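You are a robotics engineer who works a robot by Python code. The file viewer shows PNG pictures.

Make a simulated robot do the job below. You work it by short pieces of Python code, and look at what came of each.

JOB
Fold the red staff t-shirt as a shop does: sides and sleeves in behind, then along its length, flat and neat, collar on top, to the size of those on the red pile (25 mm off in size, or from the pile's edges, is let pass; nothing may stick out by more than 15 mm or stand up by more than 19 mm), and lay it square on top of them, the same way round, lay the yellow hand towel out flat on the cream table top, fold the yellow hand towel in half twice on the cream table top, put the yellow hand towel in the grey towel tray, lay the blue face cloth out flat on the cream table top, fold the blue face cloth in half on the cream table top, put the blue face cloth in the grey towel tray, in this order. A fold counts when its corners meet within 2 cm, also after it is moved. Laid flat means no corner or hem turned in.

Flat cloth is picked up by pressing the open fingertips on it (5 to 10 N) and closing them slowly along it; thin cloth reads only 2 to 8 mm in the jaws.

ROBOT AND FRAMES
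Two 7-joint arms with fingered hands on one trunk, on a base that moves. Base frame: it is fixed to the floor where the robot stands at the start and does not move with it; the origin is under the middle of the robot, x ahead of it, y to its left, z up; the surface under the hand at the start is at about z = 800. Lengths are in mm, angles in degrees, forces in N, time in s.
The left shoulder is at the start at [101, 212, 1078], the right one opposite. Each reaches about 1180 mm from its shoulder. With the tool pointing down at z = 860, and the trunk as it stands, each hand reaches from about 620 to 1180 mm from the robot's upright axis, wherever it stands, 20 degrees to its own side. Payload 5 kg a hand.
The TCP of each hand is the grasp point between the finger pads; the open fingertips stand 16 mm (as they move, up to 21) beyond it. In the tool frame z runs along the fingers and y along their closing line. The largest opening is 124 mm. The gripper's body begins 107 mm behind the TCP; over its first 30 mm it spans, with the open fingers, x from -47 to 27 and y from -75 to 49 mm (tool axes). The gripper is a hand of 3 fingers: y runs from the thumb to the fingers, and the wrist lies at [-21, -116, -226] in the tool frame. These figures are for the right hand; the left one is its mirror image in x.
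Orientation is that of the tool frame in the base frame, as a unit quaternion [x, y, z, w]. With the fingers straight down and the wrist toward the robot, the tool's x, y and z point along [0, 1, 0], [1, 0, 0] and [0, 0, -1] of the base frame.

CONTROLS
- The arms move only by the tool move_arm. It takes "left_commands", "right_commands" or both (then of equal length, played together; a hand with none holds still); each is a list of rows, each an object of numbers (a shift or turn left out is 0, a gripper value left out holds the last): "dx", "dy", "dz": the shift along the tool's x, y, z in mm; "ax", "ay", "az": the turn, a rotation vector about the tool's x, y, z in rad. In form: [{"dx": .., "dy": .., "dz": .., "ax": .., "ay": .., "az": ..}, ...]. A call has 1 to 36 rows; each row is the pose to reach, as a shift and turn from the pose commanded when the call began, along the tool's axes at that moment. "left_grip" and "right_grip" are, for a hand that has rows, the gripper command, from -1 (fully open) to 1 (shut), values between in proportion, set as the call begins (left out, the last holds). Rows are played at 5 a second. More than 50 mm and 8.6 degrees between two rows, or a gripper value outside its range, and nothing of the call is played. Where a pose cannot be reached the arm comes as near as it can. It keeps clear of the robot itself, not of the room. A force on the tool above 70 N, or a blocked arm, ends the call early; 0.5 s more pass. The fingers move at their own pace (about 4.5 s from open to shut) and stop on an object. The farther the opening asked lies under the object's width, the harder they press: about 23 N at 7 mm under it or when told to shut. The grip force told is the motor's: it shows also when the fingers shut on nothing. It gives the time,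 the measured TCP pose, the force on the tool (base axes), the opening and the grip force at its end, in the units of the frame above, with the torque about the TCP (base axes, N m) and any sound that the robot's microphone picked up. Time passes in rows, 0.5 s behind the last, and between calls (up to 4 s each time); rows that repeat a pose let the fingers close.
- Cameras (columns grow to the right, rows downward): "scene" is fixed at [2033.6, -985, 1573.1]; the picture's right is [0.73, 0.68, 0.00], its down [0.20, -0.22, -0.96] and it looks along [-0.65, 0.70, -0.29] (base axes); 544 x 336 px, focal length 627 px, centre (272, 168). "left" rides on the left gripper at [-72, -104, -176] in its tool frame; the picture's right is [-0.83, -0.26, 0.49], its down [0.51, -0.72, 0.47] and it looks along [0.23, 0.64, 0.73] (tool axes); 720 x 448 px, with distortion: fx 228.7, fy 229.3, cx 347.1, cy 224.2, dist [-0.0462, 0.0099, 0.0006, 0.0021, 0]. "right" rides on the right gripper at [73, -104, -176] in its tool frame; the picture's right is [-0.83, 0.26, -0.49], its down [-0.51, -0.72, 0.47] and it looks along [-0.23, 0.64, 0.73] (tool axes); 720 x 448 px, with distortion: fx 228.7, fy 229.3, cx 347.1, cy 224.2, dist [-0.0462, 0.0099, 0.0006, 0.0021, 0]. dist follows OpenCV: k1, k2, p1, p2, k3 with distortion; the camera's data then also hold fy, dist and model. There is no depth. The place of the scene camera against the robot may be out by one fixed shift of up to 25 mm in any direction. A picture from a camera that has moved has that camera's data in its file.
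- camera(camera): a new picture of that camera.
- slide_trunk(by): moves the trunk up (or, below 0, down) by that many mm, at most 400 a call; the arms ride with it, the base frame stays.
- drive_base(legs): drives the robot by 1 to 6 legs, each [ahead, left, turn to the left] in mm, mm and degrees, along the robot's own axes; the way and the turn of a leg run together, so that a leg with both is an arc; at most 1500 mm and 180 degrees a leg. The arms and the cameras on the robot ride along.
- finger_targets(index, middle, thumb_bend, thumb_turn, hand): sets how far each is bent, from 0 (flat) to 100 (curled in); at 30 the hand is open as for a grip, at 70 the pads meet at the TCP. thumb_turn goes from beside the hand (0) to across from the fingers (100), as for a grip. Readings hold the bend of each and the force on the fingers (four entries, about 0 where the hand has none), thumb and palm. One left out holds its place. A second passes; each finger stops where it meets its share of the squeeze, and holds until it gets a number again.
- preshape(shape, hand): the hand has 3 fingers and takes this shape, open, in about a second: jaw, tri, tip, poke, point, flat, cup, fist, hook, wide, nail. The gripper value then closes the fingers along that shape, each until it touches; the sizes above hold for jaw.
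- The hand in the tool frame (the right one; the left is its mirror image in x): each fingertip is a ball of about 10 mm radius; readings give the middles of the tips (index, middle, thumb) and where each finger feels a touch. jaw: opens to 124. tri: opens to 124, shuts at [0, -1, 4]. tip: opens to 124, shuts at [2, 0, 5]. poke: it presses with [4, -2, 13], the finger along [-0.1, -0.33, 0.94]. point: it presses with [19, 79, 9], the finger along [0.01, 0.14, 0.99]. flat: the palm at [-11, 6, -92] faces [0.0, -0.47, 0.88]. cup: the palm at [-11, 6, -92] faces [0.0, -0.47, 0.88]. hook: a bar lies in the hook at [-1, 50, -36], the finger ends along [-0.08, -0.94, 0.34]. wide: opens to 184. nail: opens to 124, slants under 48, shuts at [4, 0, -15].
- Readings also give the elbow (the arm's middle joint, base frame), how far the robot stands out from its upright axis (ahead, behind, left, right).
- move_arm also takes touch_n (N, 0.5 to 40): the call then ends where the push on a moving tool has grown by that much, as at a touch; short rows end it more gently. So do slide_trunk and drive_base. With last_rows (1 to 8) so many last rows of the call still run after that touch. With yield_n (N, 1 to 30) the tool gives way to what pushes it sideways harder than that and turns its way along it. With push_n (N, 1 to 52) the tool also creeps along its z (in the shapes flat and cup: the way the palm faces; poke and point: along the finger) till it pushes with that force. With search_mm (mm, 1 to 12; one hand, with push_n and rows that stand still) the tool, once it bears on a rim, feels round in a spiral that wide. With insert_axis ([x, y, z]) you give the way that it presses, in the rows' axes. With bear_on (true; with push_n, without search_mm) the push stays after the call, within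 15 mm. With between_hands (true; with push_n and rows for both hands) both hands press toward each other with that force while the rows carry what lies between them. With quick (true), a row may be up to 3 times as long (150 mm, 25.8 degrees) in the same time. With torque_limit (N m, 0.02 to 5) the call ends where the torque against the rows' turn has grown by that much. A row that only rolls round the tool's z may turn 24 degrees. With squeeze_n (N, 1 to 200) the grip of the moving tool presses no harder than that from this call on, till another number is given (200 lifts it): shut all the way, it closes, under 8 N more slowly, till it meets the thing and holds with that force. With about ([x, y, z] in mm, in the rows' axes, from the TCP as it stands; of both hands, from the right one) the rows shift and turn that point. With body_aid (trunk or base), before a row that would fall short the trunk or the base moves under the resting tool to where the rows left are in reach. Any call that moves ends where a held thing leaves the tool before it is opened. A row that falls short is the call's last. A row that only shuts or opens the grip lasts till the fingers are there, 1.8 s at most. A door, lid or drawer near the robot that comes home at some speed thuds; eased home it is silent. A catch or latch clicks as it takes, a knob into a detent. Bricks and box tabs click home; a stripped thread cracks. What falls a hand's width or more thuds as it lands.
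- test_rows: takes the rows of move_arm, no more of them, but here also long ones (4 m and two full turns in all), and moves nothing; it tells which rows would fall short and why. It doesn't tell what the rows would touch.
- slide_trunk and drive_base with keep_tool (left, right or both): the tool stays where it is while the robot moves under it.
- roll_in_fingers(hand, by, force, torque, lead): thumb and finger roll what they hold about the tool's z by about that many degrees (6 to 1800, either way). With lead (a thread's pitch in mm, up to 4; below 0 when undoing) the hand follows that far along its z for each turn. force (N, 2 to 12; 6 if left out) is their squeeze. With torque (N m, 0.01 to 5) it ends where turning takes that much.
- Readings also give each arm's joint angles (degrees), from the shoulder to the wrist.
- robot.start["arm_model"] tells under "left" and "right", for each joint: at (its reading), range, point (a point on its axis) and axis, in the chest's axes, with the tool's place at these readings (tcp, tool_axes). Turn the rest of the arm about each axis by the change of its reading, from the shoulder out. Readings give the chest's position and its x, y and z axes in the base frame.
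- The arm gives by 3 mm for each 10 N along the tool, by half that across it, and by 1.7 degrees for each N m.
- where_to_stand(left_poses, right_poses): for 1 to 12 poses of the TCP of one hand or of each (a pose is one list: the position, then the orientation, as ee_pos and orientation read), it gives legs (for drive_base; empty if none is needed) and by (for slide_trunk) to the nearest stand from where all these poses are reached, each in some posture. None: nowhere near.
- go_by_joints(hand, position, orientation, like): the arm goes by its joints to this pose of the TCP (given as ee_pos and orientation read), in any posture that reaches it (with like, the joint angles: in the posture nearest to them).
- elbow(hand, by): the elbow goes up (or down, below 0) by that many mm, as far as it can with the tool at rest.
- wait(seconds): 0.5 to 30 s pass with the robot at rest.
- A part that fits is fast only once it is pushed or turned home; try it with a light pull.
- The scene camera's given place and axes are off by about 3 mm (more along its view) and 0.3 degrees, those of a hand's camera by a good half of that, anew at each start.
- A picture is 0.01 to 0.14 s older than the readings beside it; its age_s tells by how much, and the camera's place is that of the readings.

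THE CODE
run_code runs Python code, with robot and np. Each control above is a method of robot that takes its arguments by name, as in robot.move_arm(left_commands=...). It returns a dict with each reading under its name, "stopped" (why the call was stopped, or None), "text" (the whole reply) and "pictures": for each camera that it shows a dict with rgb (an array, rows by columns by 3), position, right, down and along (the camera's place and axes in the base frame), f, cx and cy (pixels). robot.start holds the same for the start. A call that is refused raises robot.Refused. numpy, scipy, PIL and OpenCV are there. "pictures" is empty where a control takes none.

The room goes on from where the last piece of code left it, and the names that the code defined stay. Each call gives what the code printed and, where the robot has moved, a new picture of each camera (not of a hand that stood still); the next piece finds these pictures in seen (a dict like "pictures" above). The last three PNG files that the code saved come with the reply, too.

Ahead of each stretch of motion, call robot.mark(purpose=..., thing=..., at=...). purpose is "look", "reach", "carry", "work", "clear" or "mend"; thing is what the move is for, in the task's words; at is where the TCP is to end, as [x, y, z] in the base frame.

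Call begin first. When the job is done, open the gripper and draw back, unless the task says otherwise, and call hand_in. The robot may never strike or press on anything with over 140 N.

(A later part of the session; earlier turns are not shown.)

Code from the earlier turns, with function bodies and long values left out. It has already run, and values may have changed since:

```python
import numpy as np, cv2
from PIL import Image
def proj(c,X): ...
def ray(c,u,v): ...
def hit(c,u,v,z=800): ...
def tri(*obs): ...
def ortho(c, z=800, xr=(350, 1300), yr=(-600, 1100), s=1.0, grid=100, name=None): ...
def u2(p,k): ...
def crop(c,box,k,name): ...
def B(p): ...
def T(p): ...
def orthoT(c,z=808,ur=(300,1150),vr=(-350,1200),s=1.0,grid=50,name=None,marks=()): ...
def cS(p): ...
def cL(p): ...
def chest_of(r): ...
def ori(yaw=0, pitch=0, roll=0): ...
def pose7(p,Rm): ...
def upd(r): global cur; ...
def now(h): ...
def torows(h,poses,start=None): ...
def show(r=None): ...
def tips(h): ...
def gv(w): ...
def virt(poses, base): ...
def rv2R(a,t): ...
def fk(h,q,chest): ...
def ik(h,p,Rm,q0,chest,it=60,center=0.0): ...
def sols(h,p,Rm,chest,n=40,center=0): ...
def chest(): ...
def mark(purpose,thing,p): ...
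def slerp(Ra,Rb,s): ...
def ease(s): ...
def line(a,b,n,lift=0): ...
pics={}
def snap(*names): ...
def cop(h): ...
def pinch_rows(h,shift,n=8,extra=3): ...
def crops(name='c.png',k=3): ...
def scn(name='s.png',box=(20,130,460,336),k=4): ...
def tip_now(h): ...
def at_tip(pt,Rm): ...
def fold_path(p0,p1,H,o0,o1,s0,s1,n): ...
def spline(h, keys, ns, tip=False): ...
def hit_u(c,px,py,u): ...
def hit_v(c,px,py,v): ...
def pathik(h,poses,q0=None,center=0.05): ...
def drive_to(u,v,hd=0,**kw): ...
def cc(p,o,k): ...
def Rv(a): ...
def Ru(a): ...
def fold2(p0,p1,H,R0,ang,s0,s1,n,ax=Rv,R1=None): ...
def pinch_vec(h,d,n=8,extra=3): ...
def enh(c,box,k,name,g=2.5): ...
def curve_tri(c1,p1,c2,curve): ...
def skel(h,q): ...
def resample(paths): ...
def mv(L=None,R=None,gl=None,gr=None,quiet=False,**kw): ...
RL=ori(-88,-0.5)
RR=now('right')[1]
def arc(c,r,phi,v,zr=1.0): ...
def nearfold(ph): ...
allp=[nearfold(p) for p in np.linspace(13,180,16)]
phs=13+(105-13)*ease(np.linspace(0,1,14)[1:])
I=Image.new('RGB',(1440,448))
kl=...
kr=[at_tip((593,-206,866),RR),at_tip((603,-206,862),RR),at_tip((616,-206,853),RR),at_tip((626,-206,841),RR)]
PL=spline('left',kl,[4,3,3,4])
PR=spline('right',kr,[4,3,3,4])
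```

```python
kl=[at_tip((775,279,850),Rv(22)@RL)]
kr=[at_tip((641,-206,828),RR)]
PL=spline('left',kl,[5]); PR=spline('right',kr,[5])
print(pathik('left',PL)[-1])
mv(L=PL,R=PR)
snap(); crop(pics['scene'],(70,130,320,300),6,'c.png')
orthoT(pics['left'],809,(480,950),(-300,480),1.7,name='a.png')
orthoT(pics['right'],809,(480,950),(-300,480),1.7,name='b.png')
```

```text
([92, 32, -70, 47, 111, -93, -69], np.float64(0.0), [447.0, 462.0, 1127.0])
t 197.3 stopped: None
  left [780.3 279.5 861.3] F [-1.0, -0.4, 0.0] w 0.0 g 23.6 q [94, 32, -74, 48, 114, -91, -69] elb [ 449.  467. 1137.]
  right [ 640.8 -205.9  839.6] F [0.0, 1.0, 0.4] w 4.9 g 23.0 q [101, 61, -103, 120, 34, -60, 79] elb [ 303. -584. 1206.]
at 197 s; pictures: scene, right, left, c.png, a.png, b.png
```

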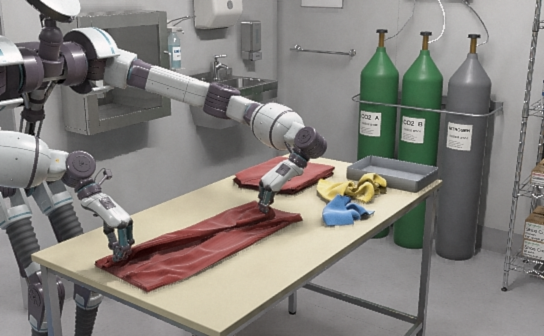

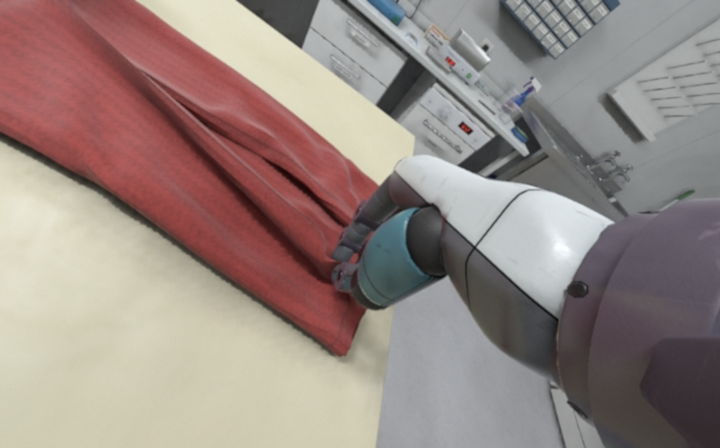

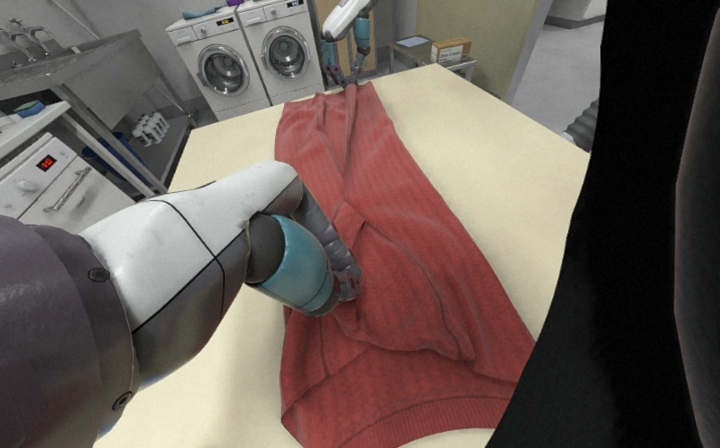

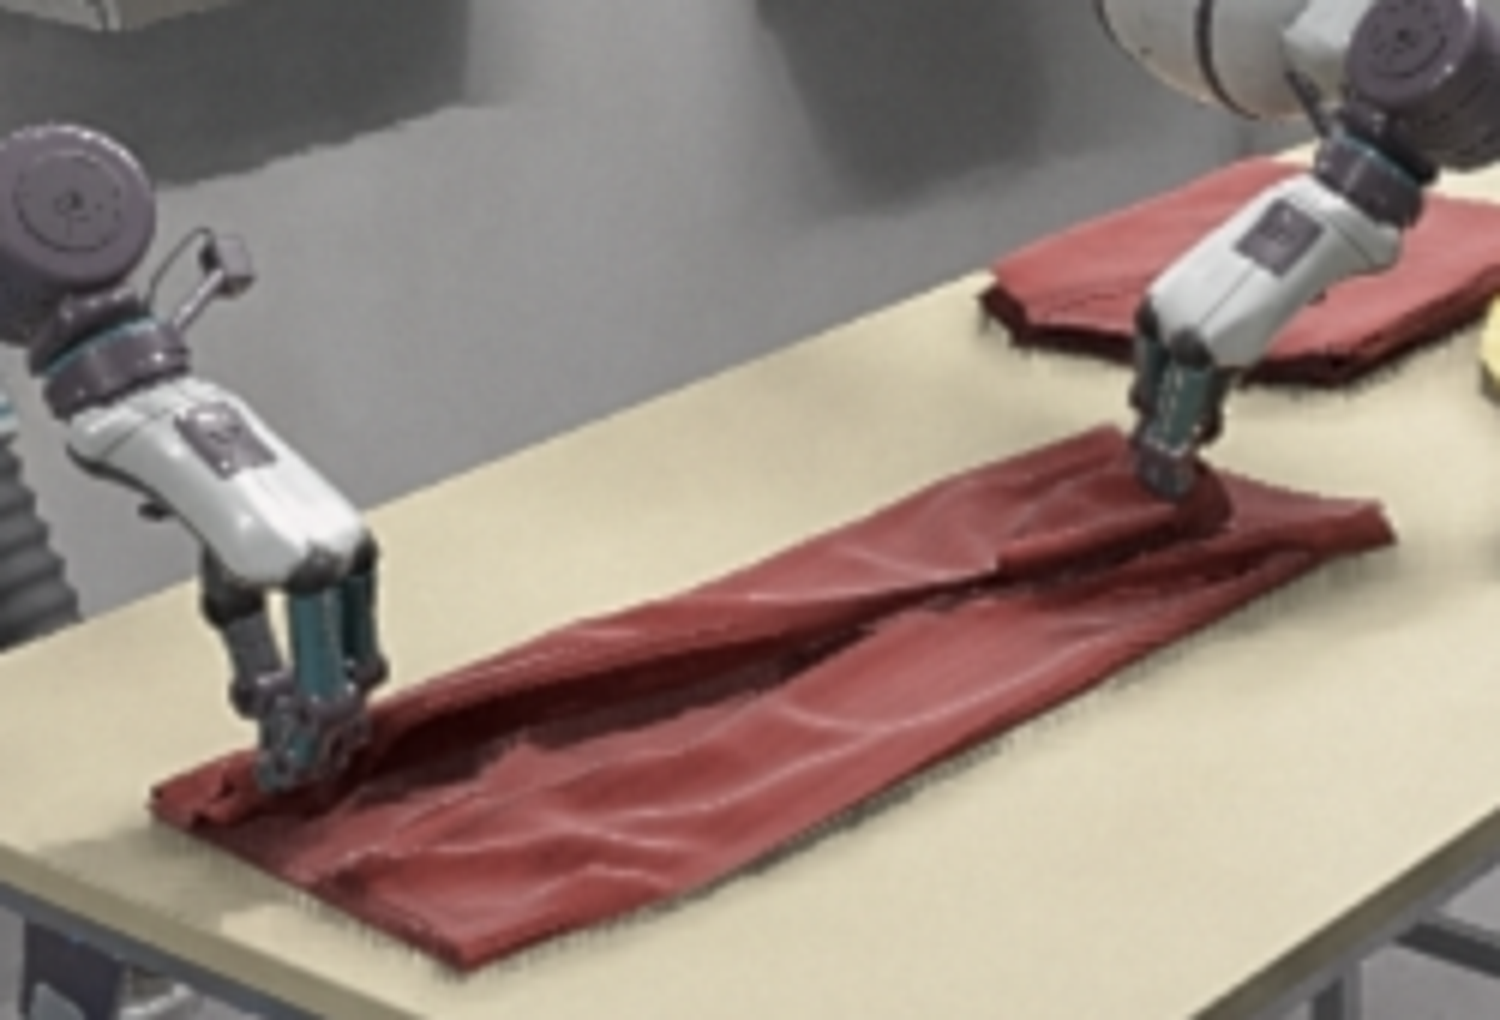

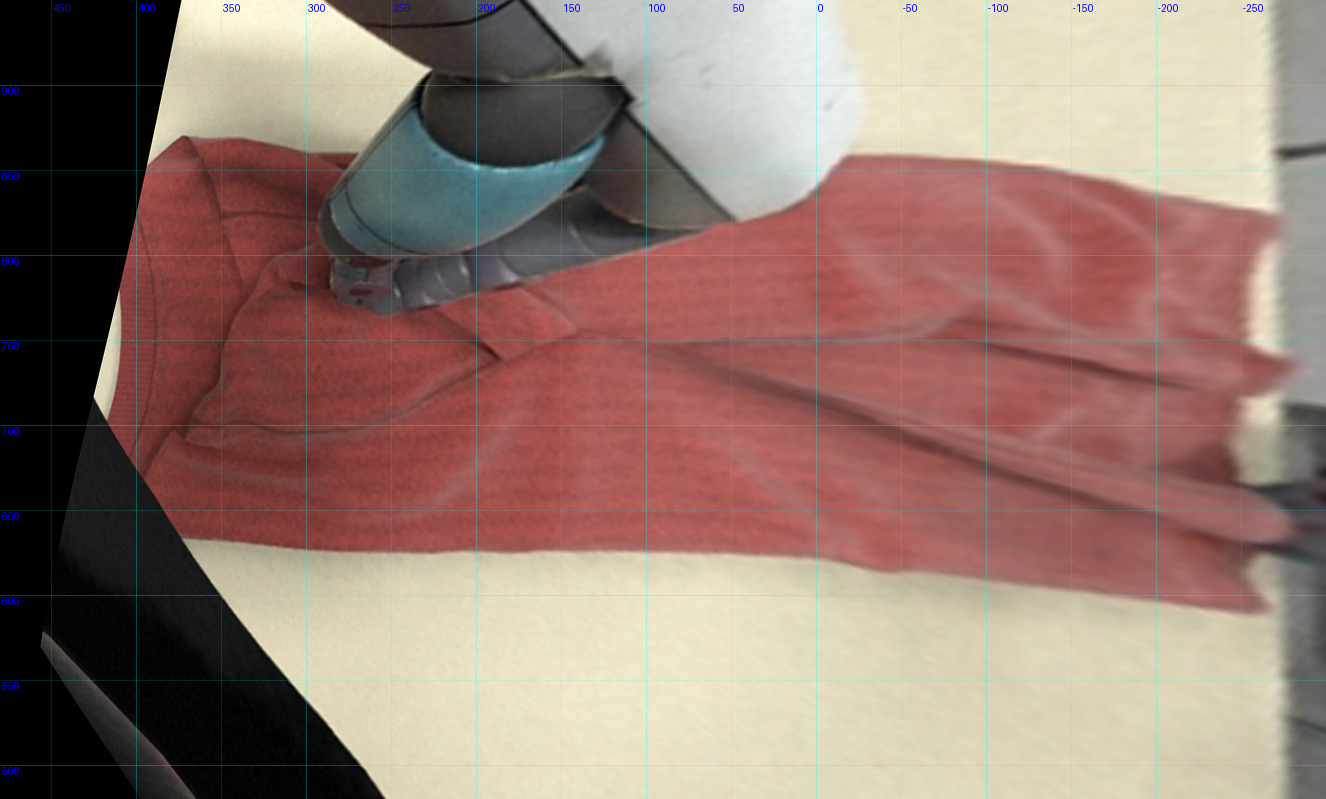

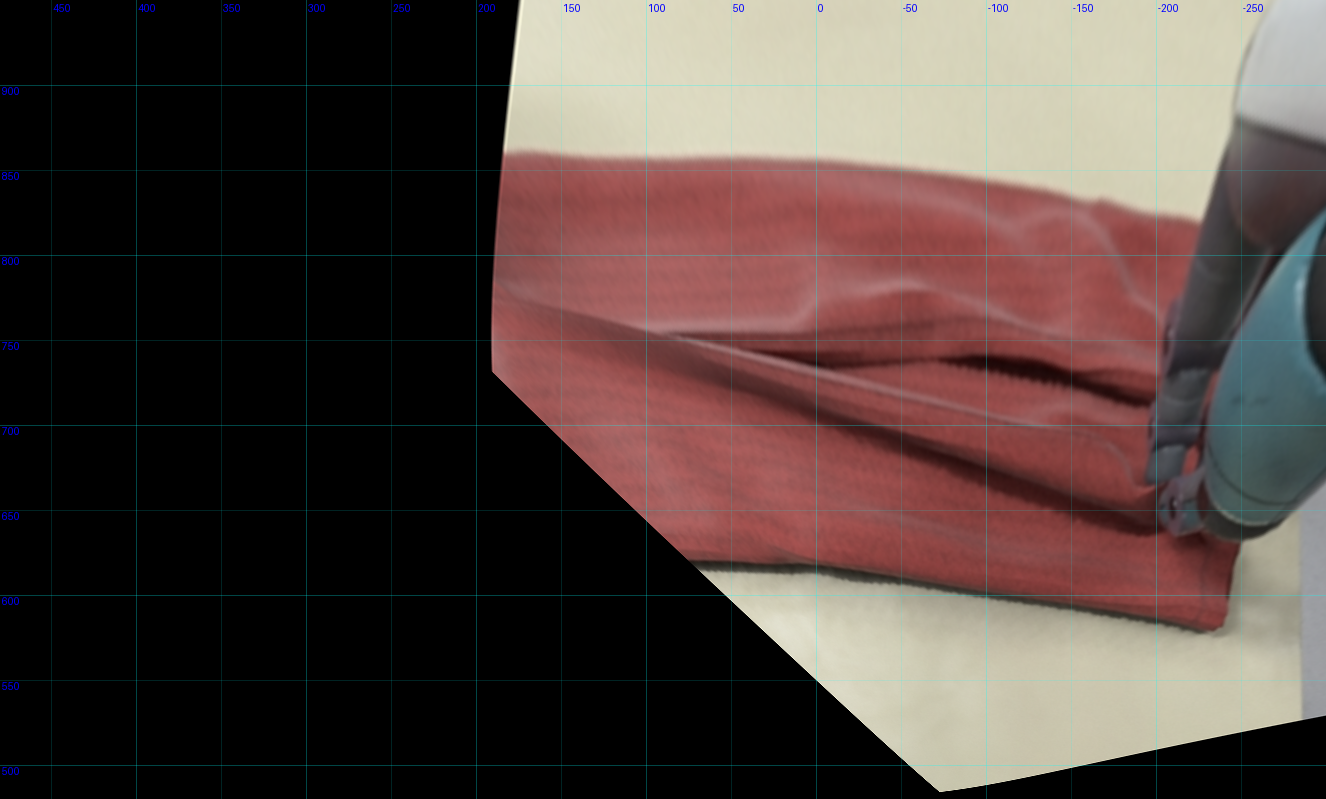

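```python
mark('mend','red staff t-shirt: widen the near fold',(720,272,865))
R30=Rv(30)@RL
kl=[at_tip((715,276,908),R30),at_tip((640,274,946),R30),at_tip((575,272,944),R30)]
kr=[at_tip((624,-206,848),RR),at_tip((603,-206,860),RR),at_tip((583,-206,862),RR)]
PL=spline('left',kl,[3,3,4]); PR=spline('right',kr,[3,3,4])
print(pathik('left',PL)[-1])
mv(L=PL,R=PR)
snap(); crop(pics['scene'],(70,130,320,300),6,'c.png')
orthoT(pics['left'],809,(480,950),(-300,480),1.7,name='a.png')
orthoT(pics['right'],809,(480,950),(-300,480),1.7,name='b.png')
```

```text
([88, 55, -69, 92, 120, -88, -44], np.float64(0.0), [327.0, 611.0, 1152.0])
t 200.0 stopped: None
  left [580.7 270.9 955.3] F [-0.3, 0.5, -0.2] w 0.0 g 23.2 q [91, 55, -74, 92, 122, -87, -44] elb [ 330.  614. 1166.]
  right [ 582.7 -206.8  873.8] F [0.1, 0.6, 0.4] w 4.9 g 23.1 q [102, 66, -102, 130, 33, -65, 80] elb [ 269. -606. 1218.]
at 200 s; pictures: scene, right, left, c.png, a.png, b.png
```

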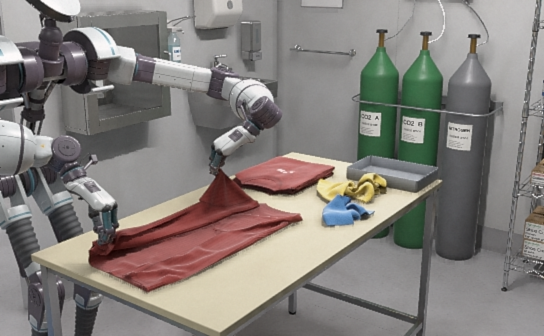

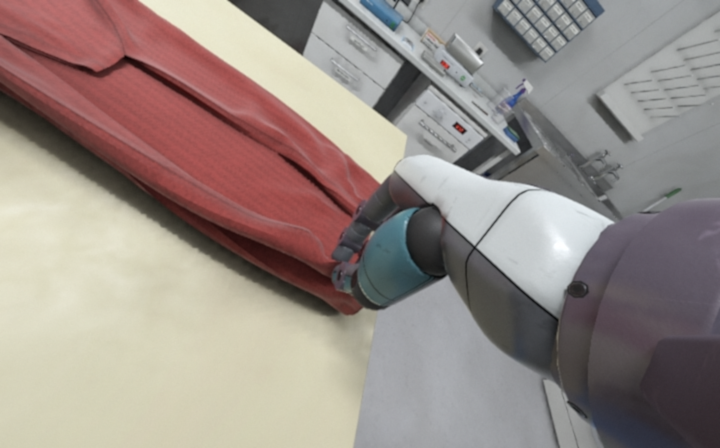

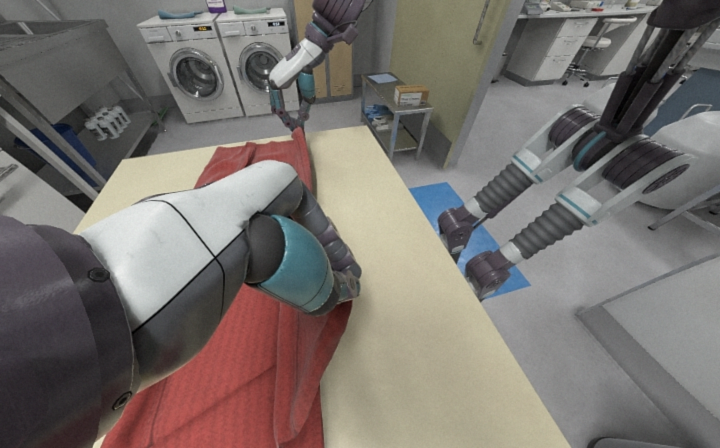

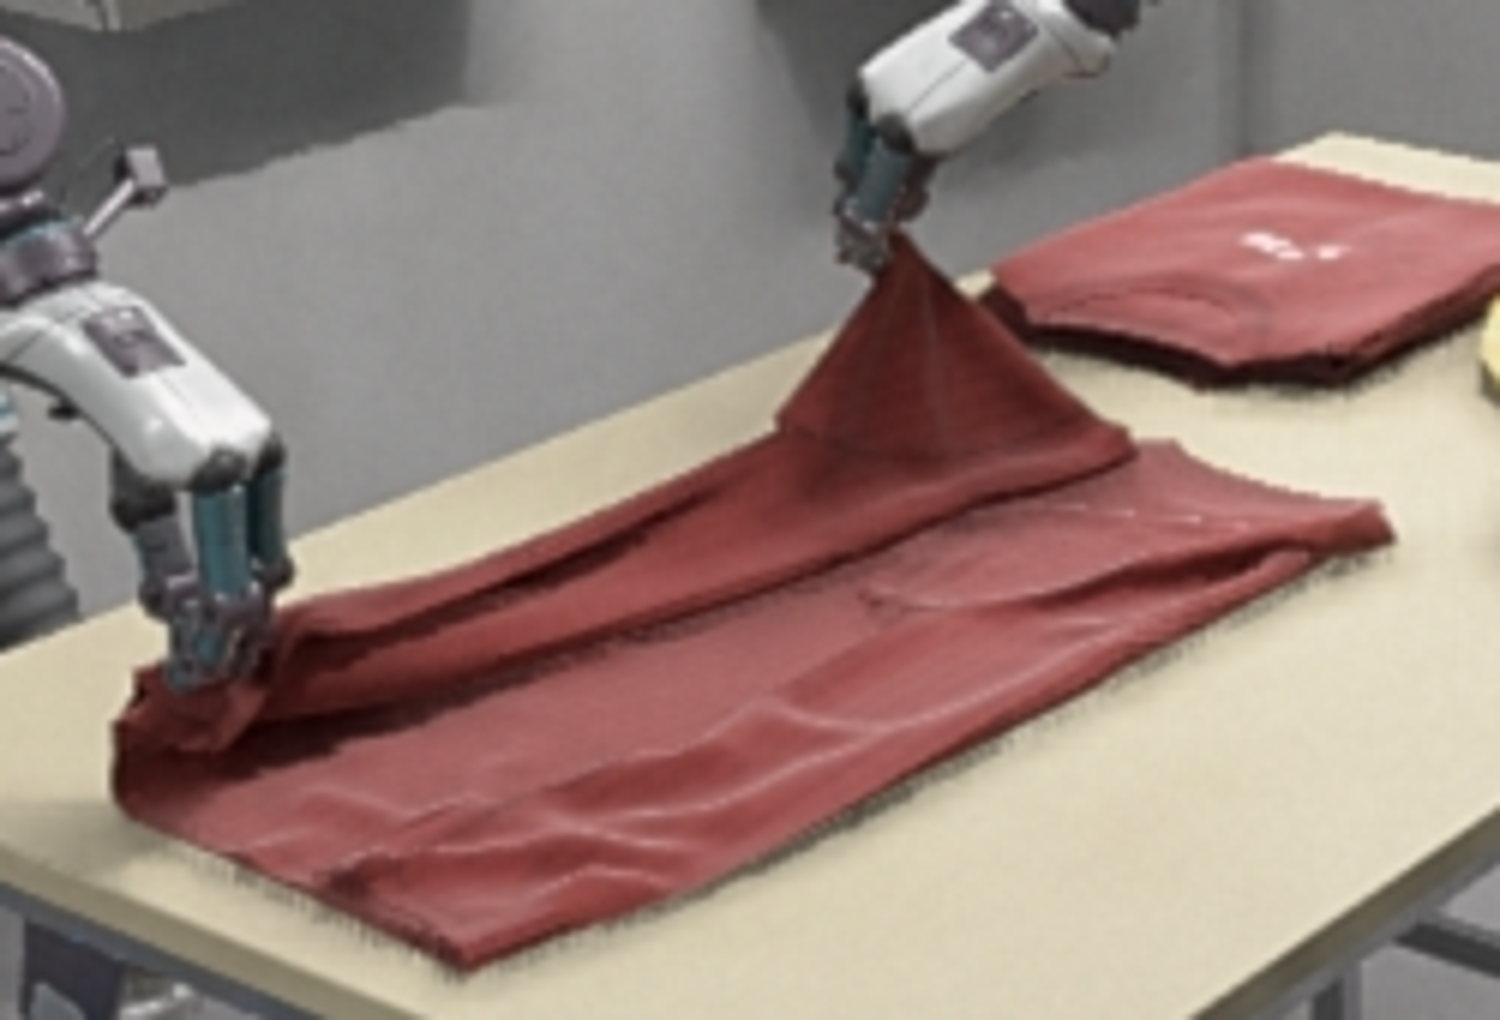

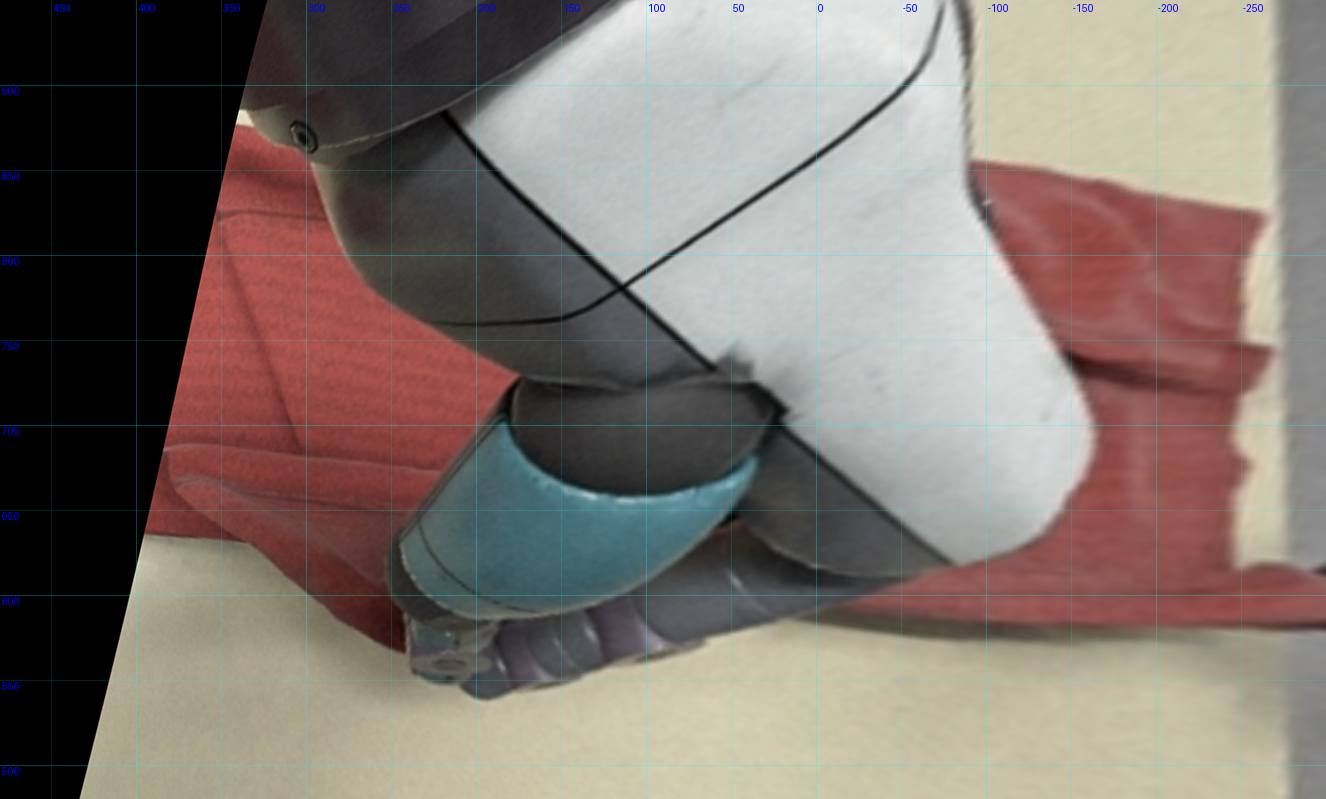

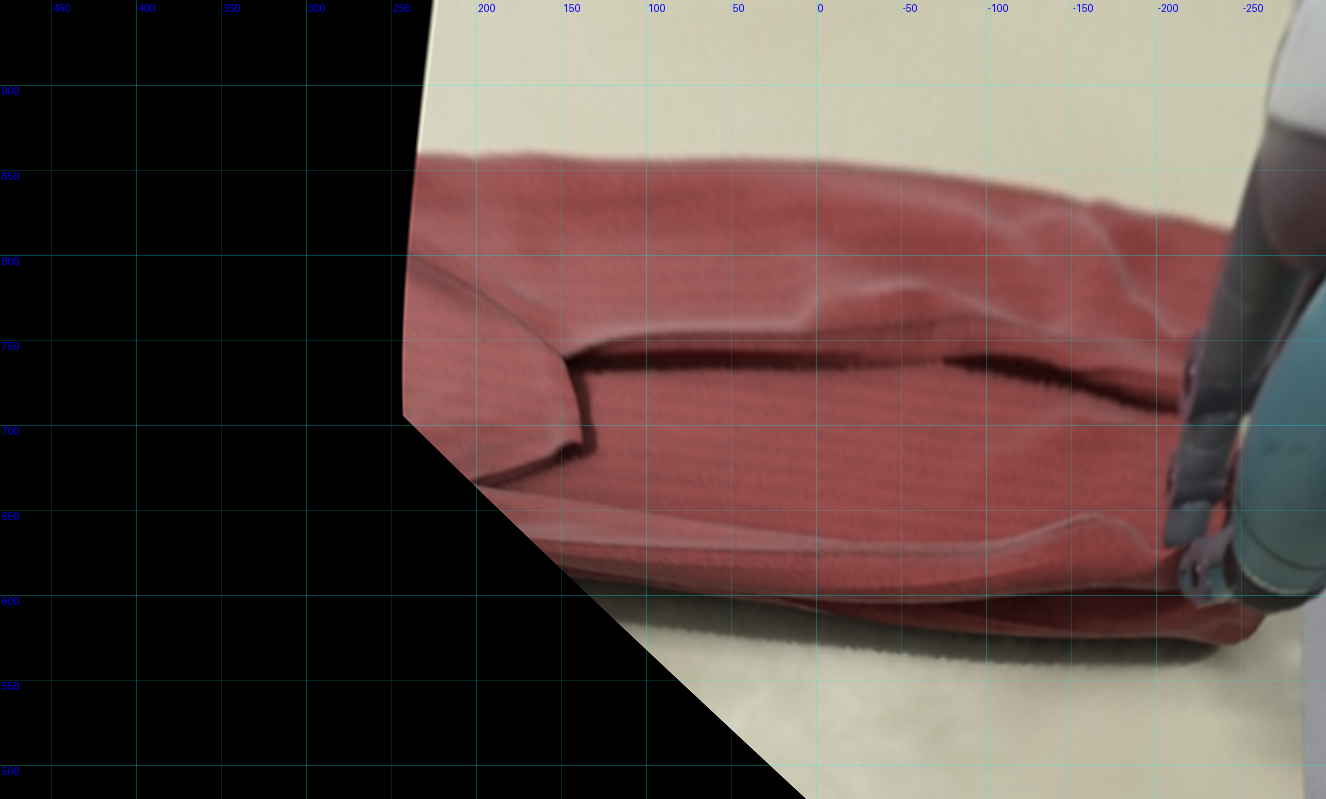

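```python
kl=[at_tip((490,272,945),R30)]
kr=[at_tip((568,-206,860),RR)]
PL=spline('left',kl,[6]); PR=spline('right',kr,[6])
print(pathik('left',PL)[-1])
mv(L=PL,R=PR)
snap(); crop(pics['scene'],(70,130,320,300),6,'c.png')
orthoT(pics['left'],809,(380,950),(-300,480),1.7,name='a.png')
orthoT(pics['right'],809,(480,950),(-300,480),1.7,name='b.png')
```

```text
([84, 63, -68, 107, 121, -83, -40], np.float64(0.0), [269.0, 651.0, 1163.0])
t 202.4 stopped: None
  left [496.  272.4 954.6] F [-0.7, 0.4, -0.4] w 0.0 g 22.9 q [88, 64, -73, 106, 122, -81, -42] elb [ 272.  653. 1176.]
  right [ 567.8 -205.8  871.7] F [0.1, 0.6, 0.1] w 4.9 g 23.1 q [101, 66, -102, 132, 32, -66, 81] elb [ 262. -609. 1216.]
at 203 s; pictures: scene, right, left, c.png, a.png, b.png
```

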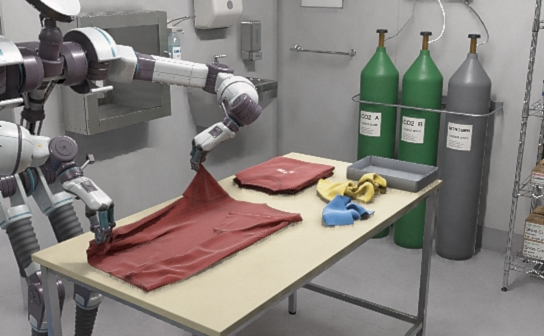

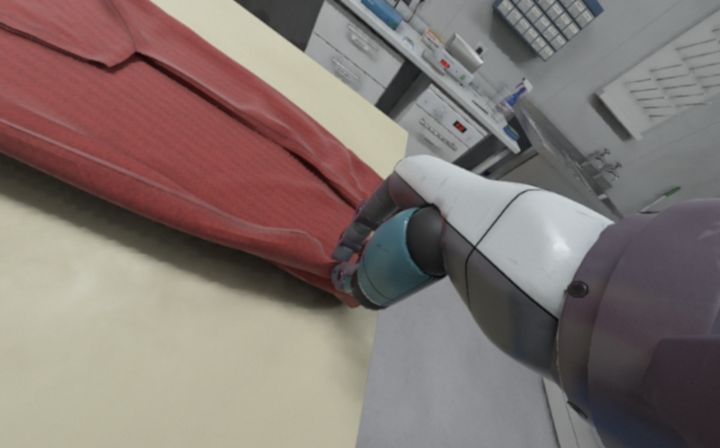

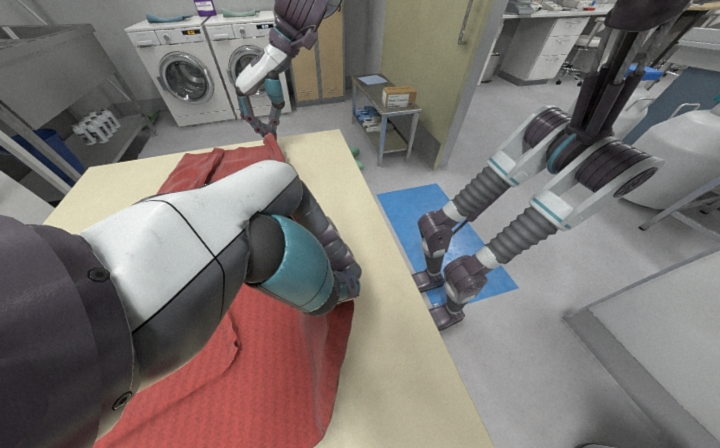

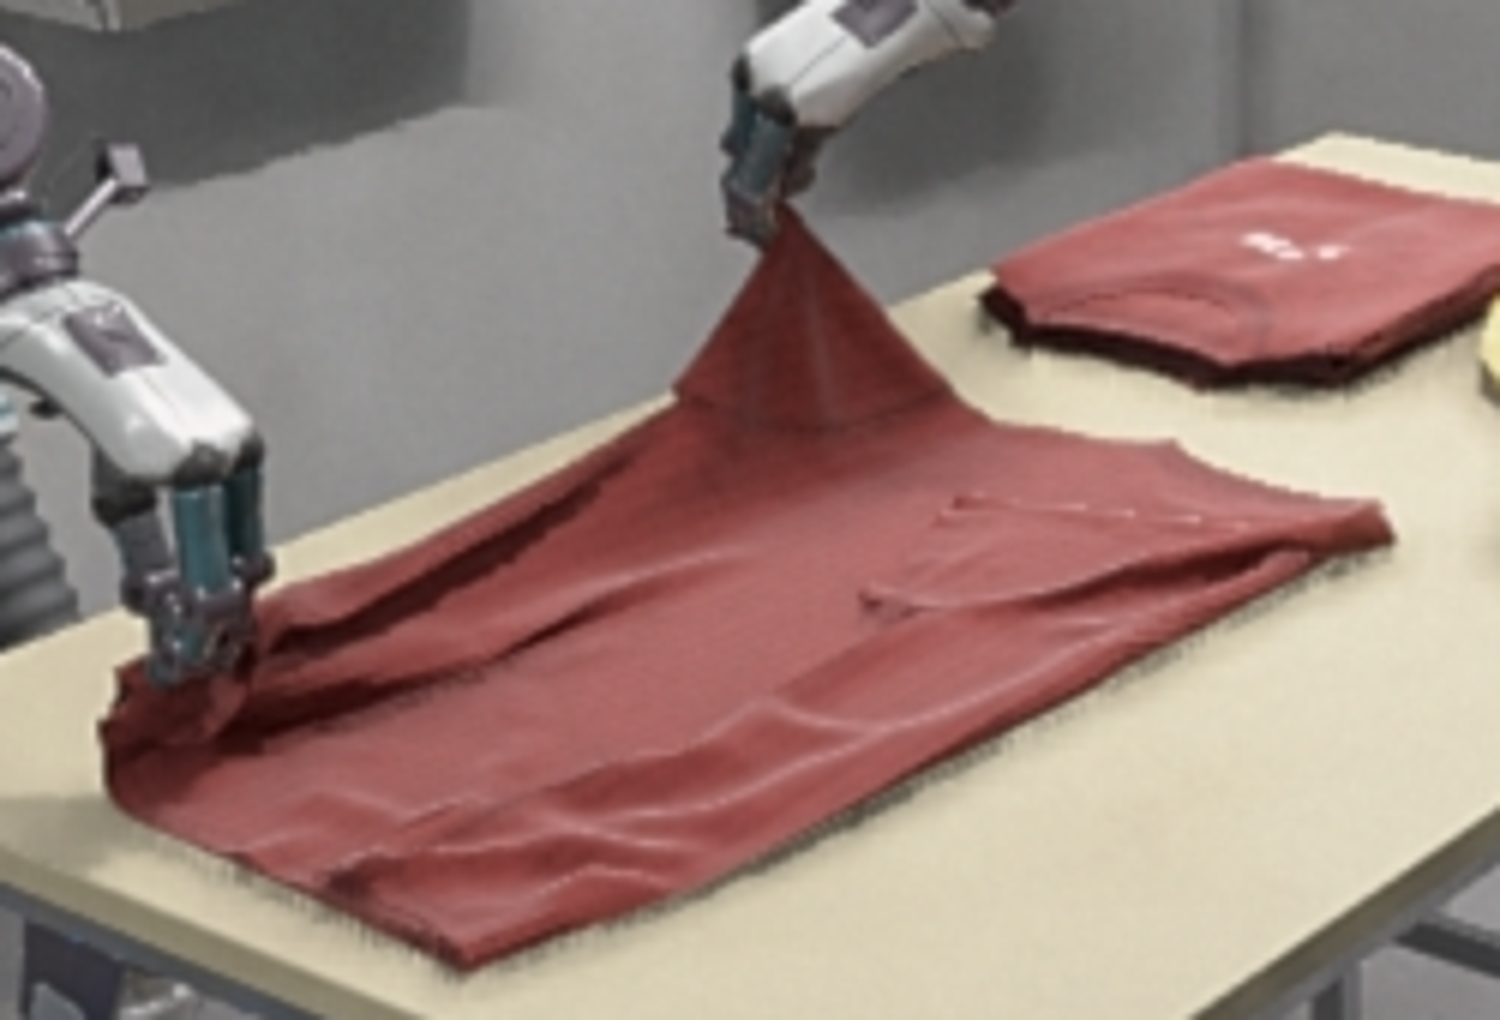

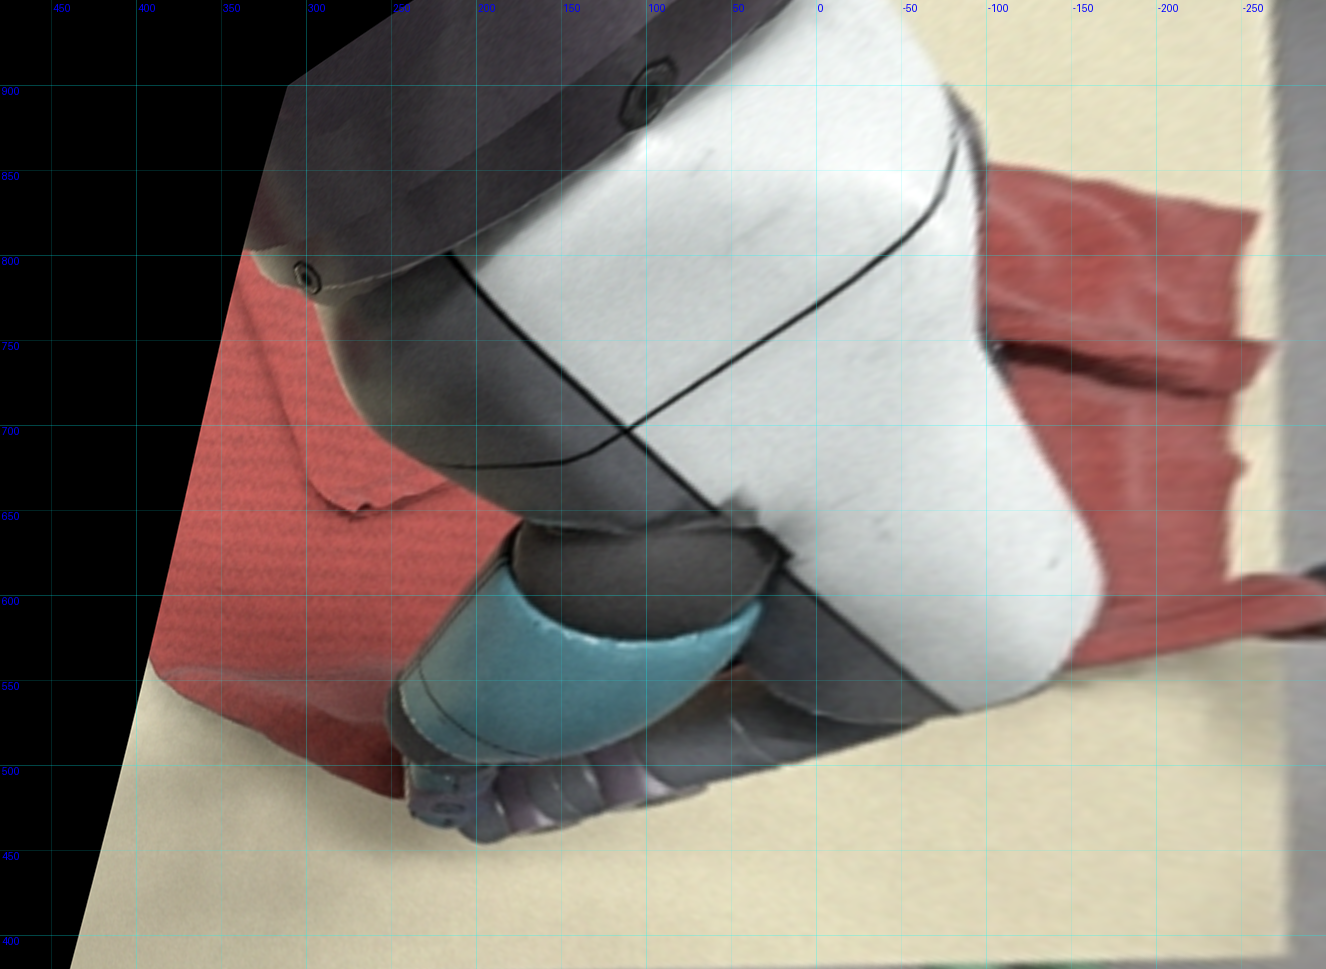

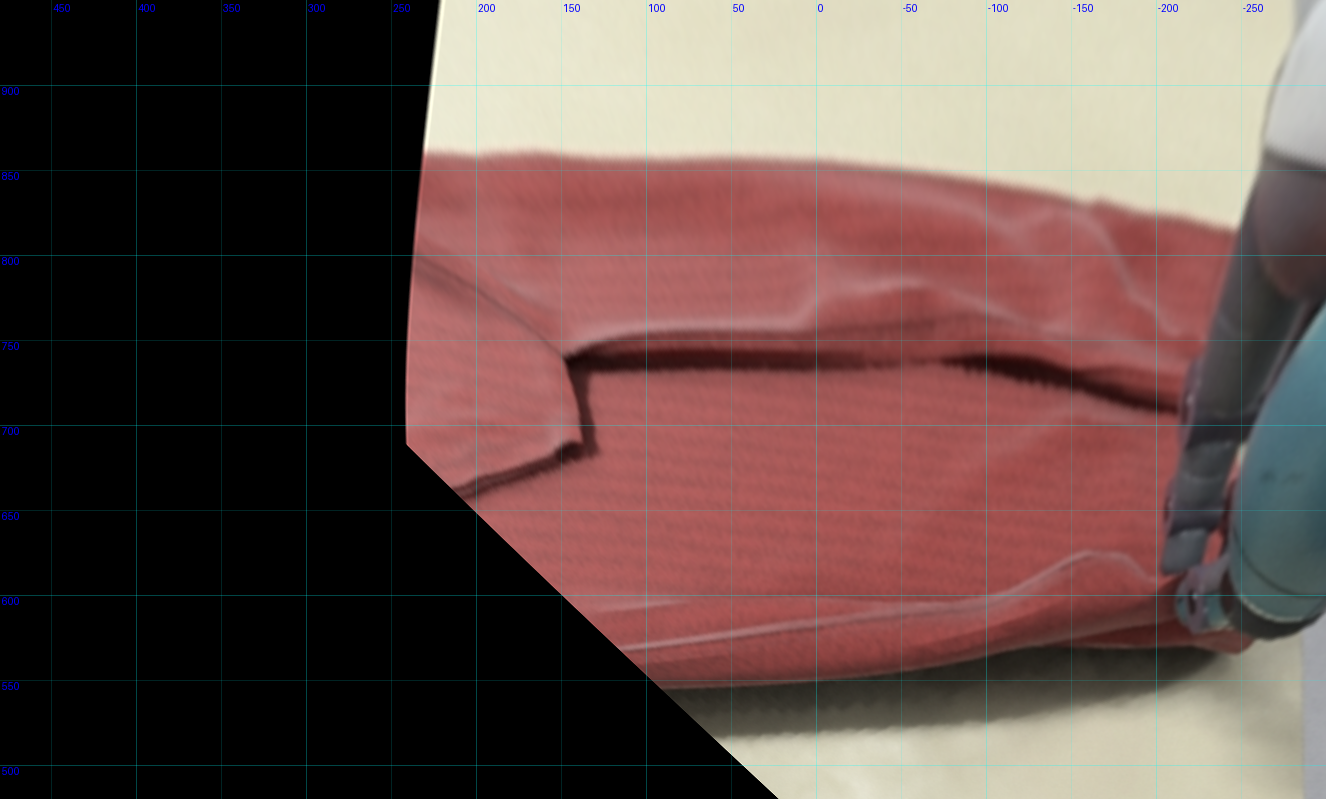

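```python
mark('work','red staff t-shirt: fold the near side and sleeve in',(722,272,868))
kl=[at_tip((548,272,953),R30),at_tip((602,272,949),R30),at_tip((650,272,932),R30),at_tip((692,272,895),R30),at_tip((716,272,858),R30)]
kr=[at_tip((576,-206,860),RR),at_tip((588,-206,861),RR),at_tip((603,-206,858),RR),at_tip((618,-206,848),RR),at_tip((629,-206,835),RR)]
PL=spline('left',kl,[3,2,2,3,4]); PR=spline('right',kr,[3,2,2,3,4])
mv(L=PL,R=PR)
snap(); crop(pics['scene'],(70,130,320,300),6,'c.png')
orthoT(pics['left'],809,(480,950),(-300,480),1.7,name='a.png')
orthoT(pics['right'],809,(480,950),(-300,480),1.7,name='b.png')
```

```text
t 205.8 stopped: None
  left [722.1 272.8 868.7] F [-0.4, 0.5, -0.2] w 0.0 g 23.3 q [92, 37, -76, 56, 119, -94, -61] elb [ 429.  496. 1133.]
  right [ 629.4 -206.2  847.4] F [0.1, 0.5, 0.3] w 4.9 g 23.5 q [101, 62, -102, 122, 34, -62, 79] elb [ 296. -589. 1207.]
at 206 s; pictures: scene, right, left, c.png, a.png, b.png
```

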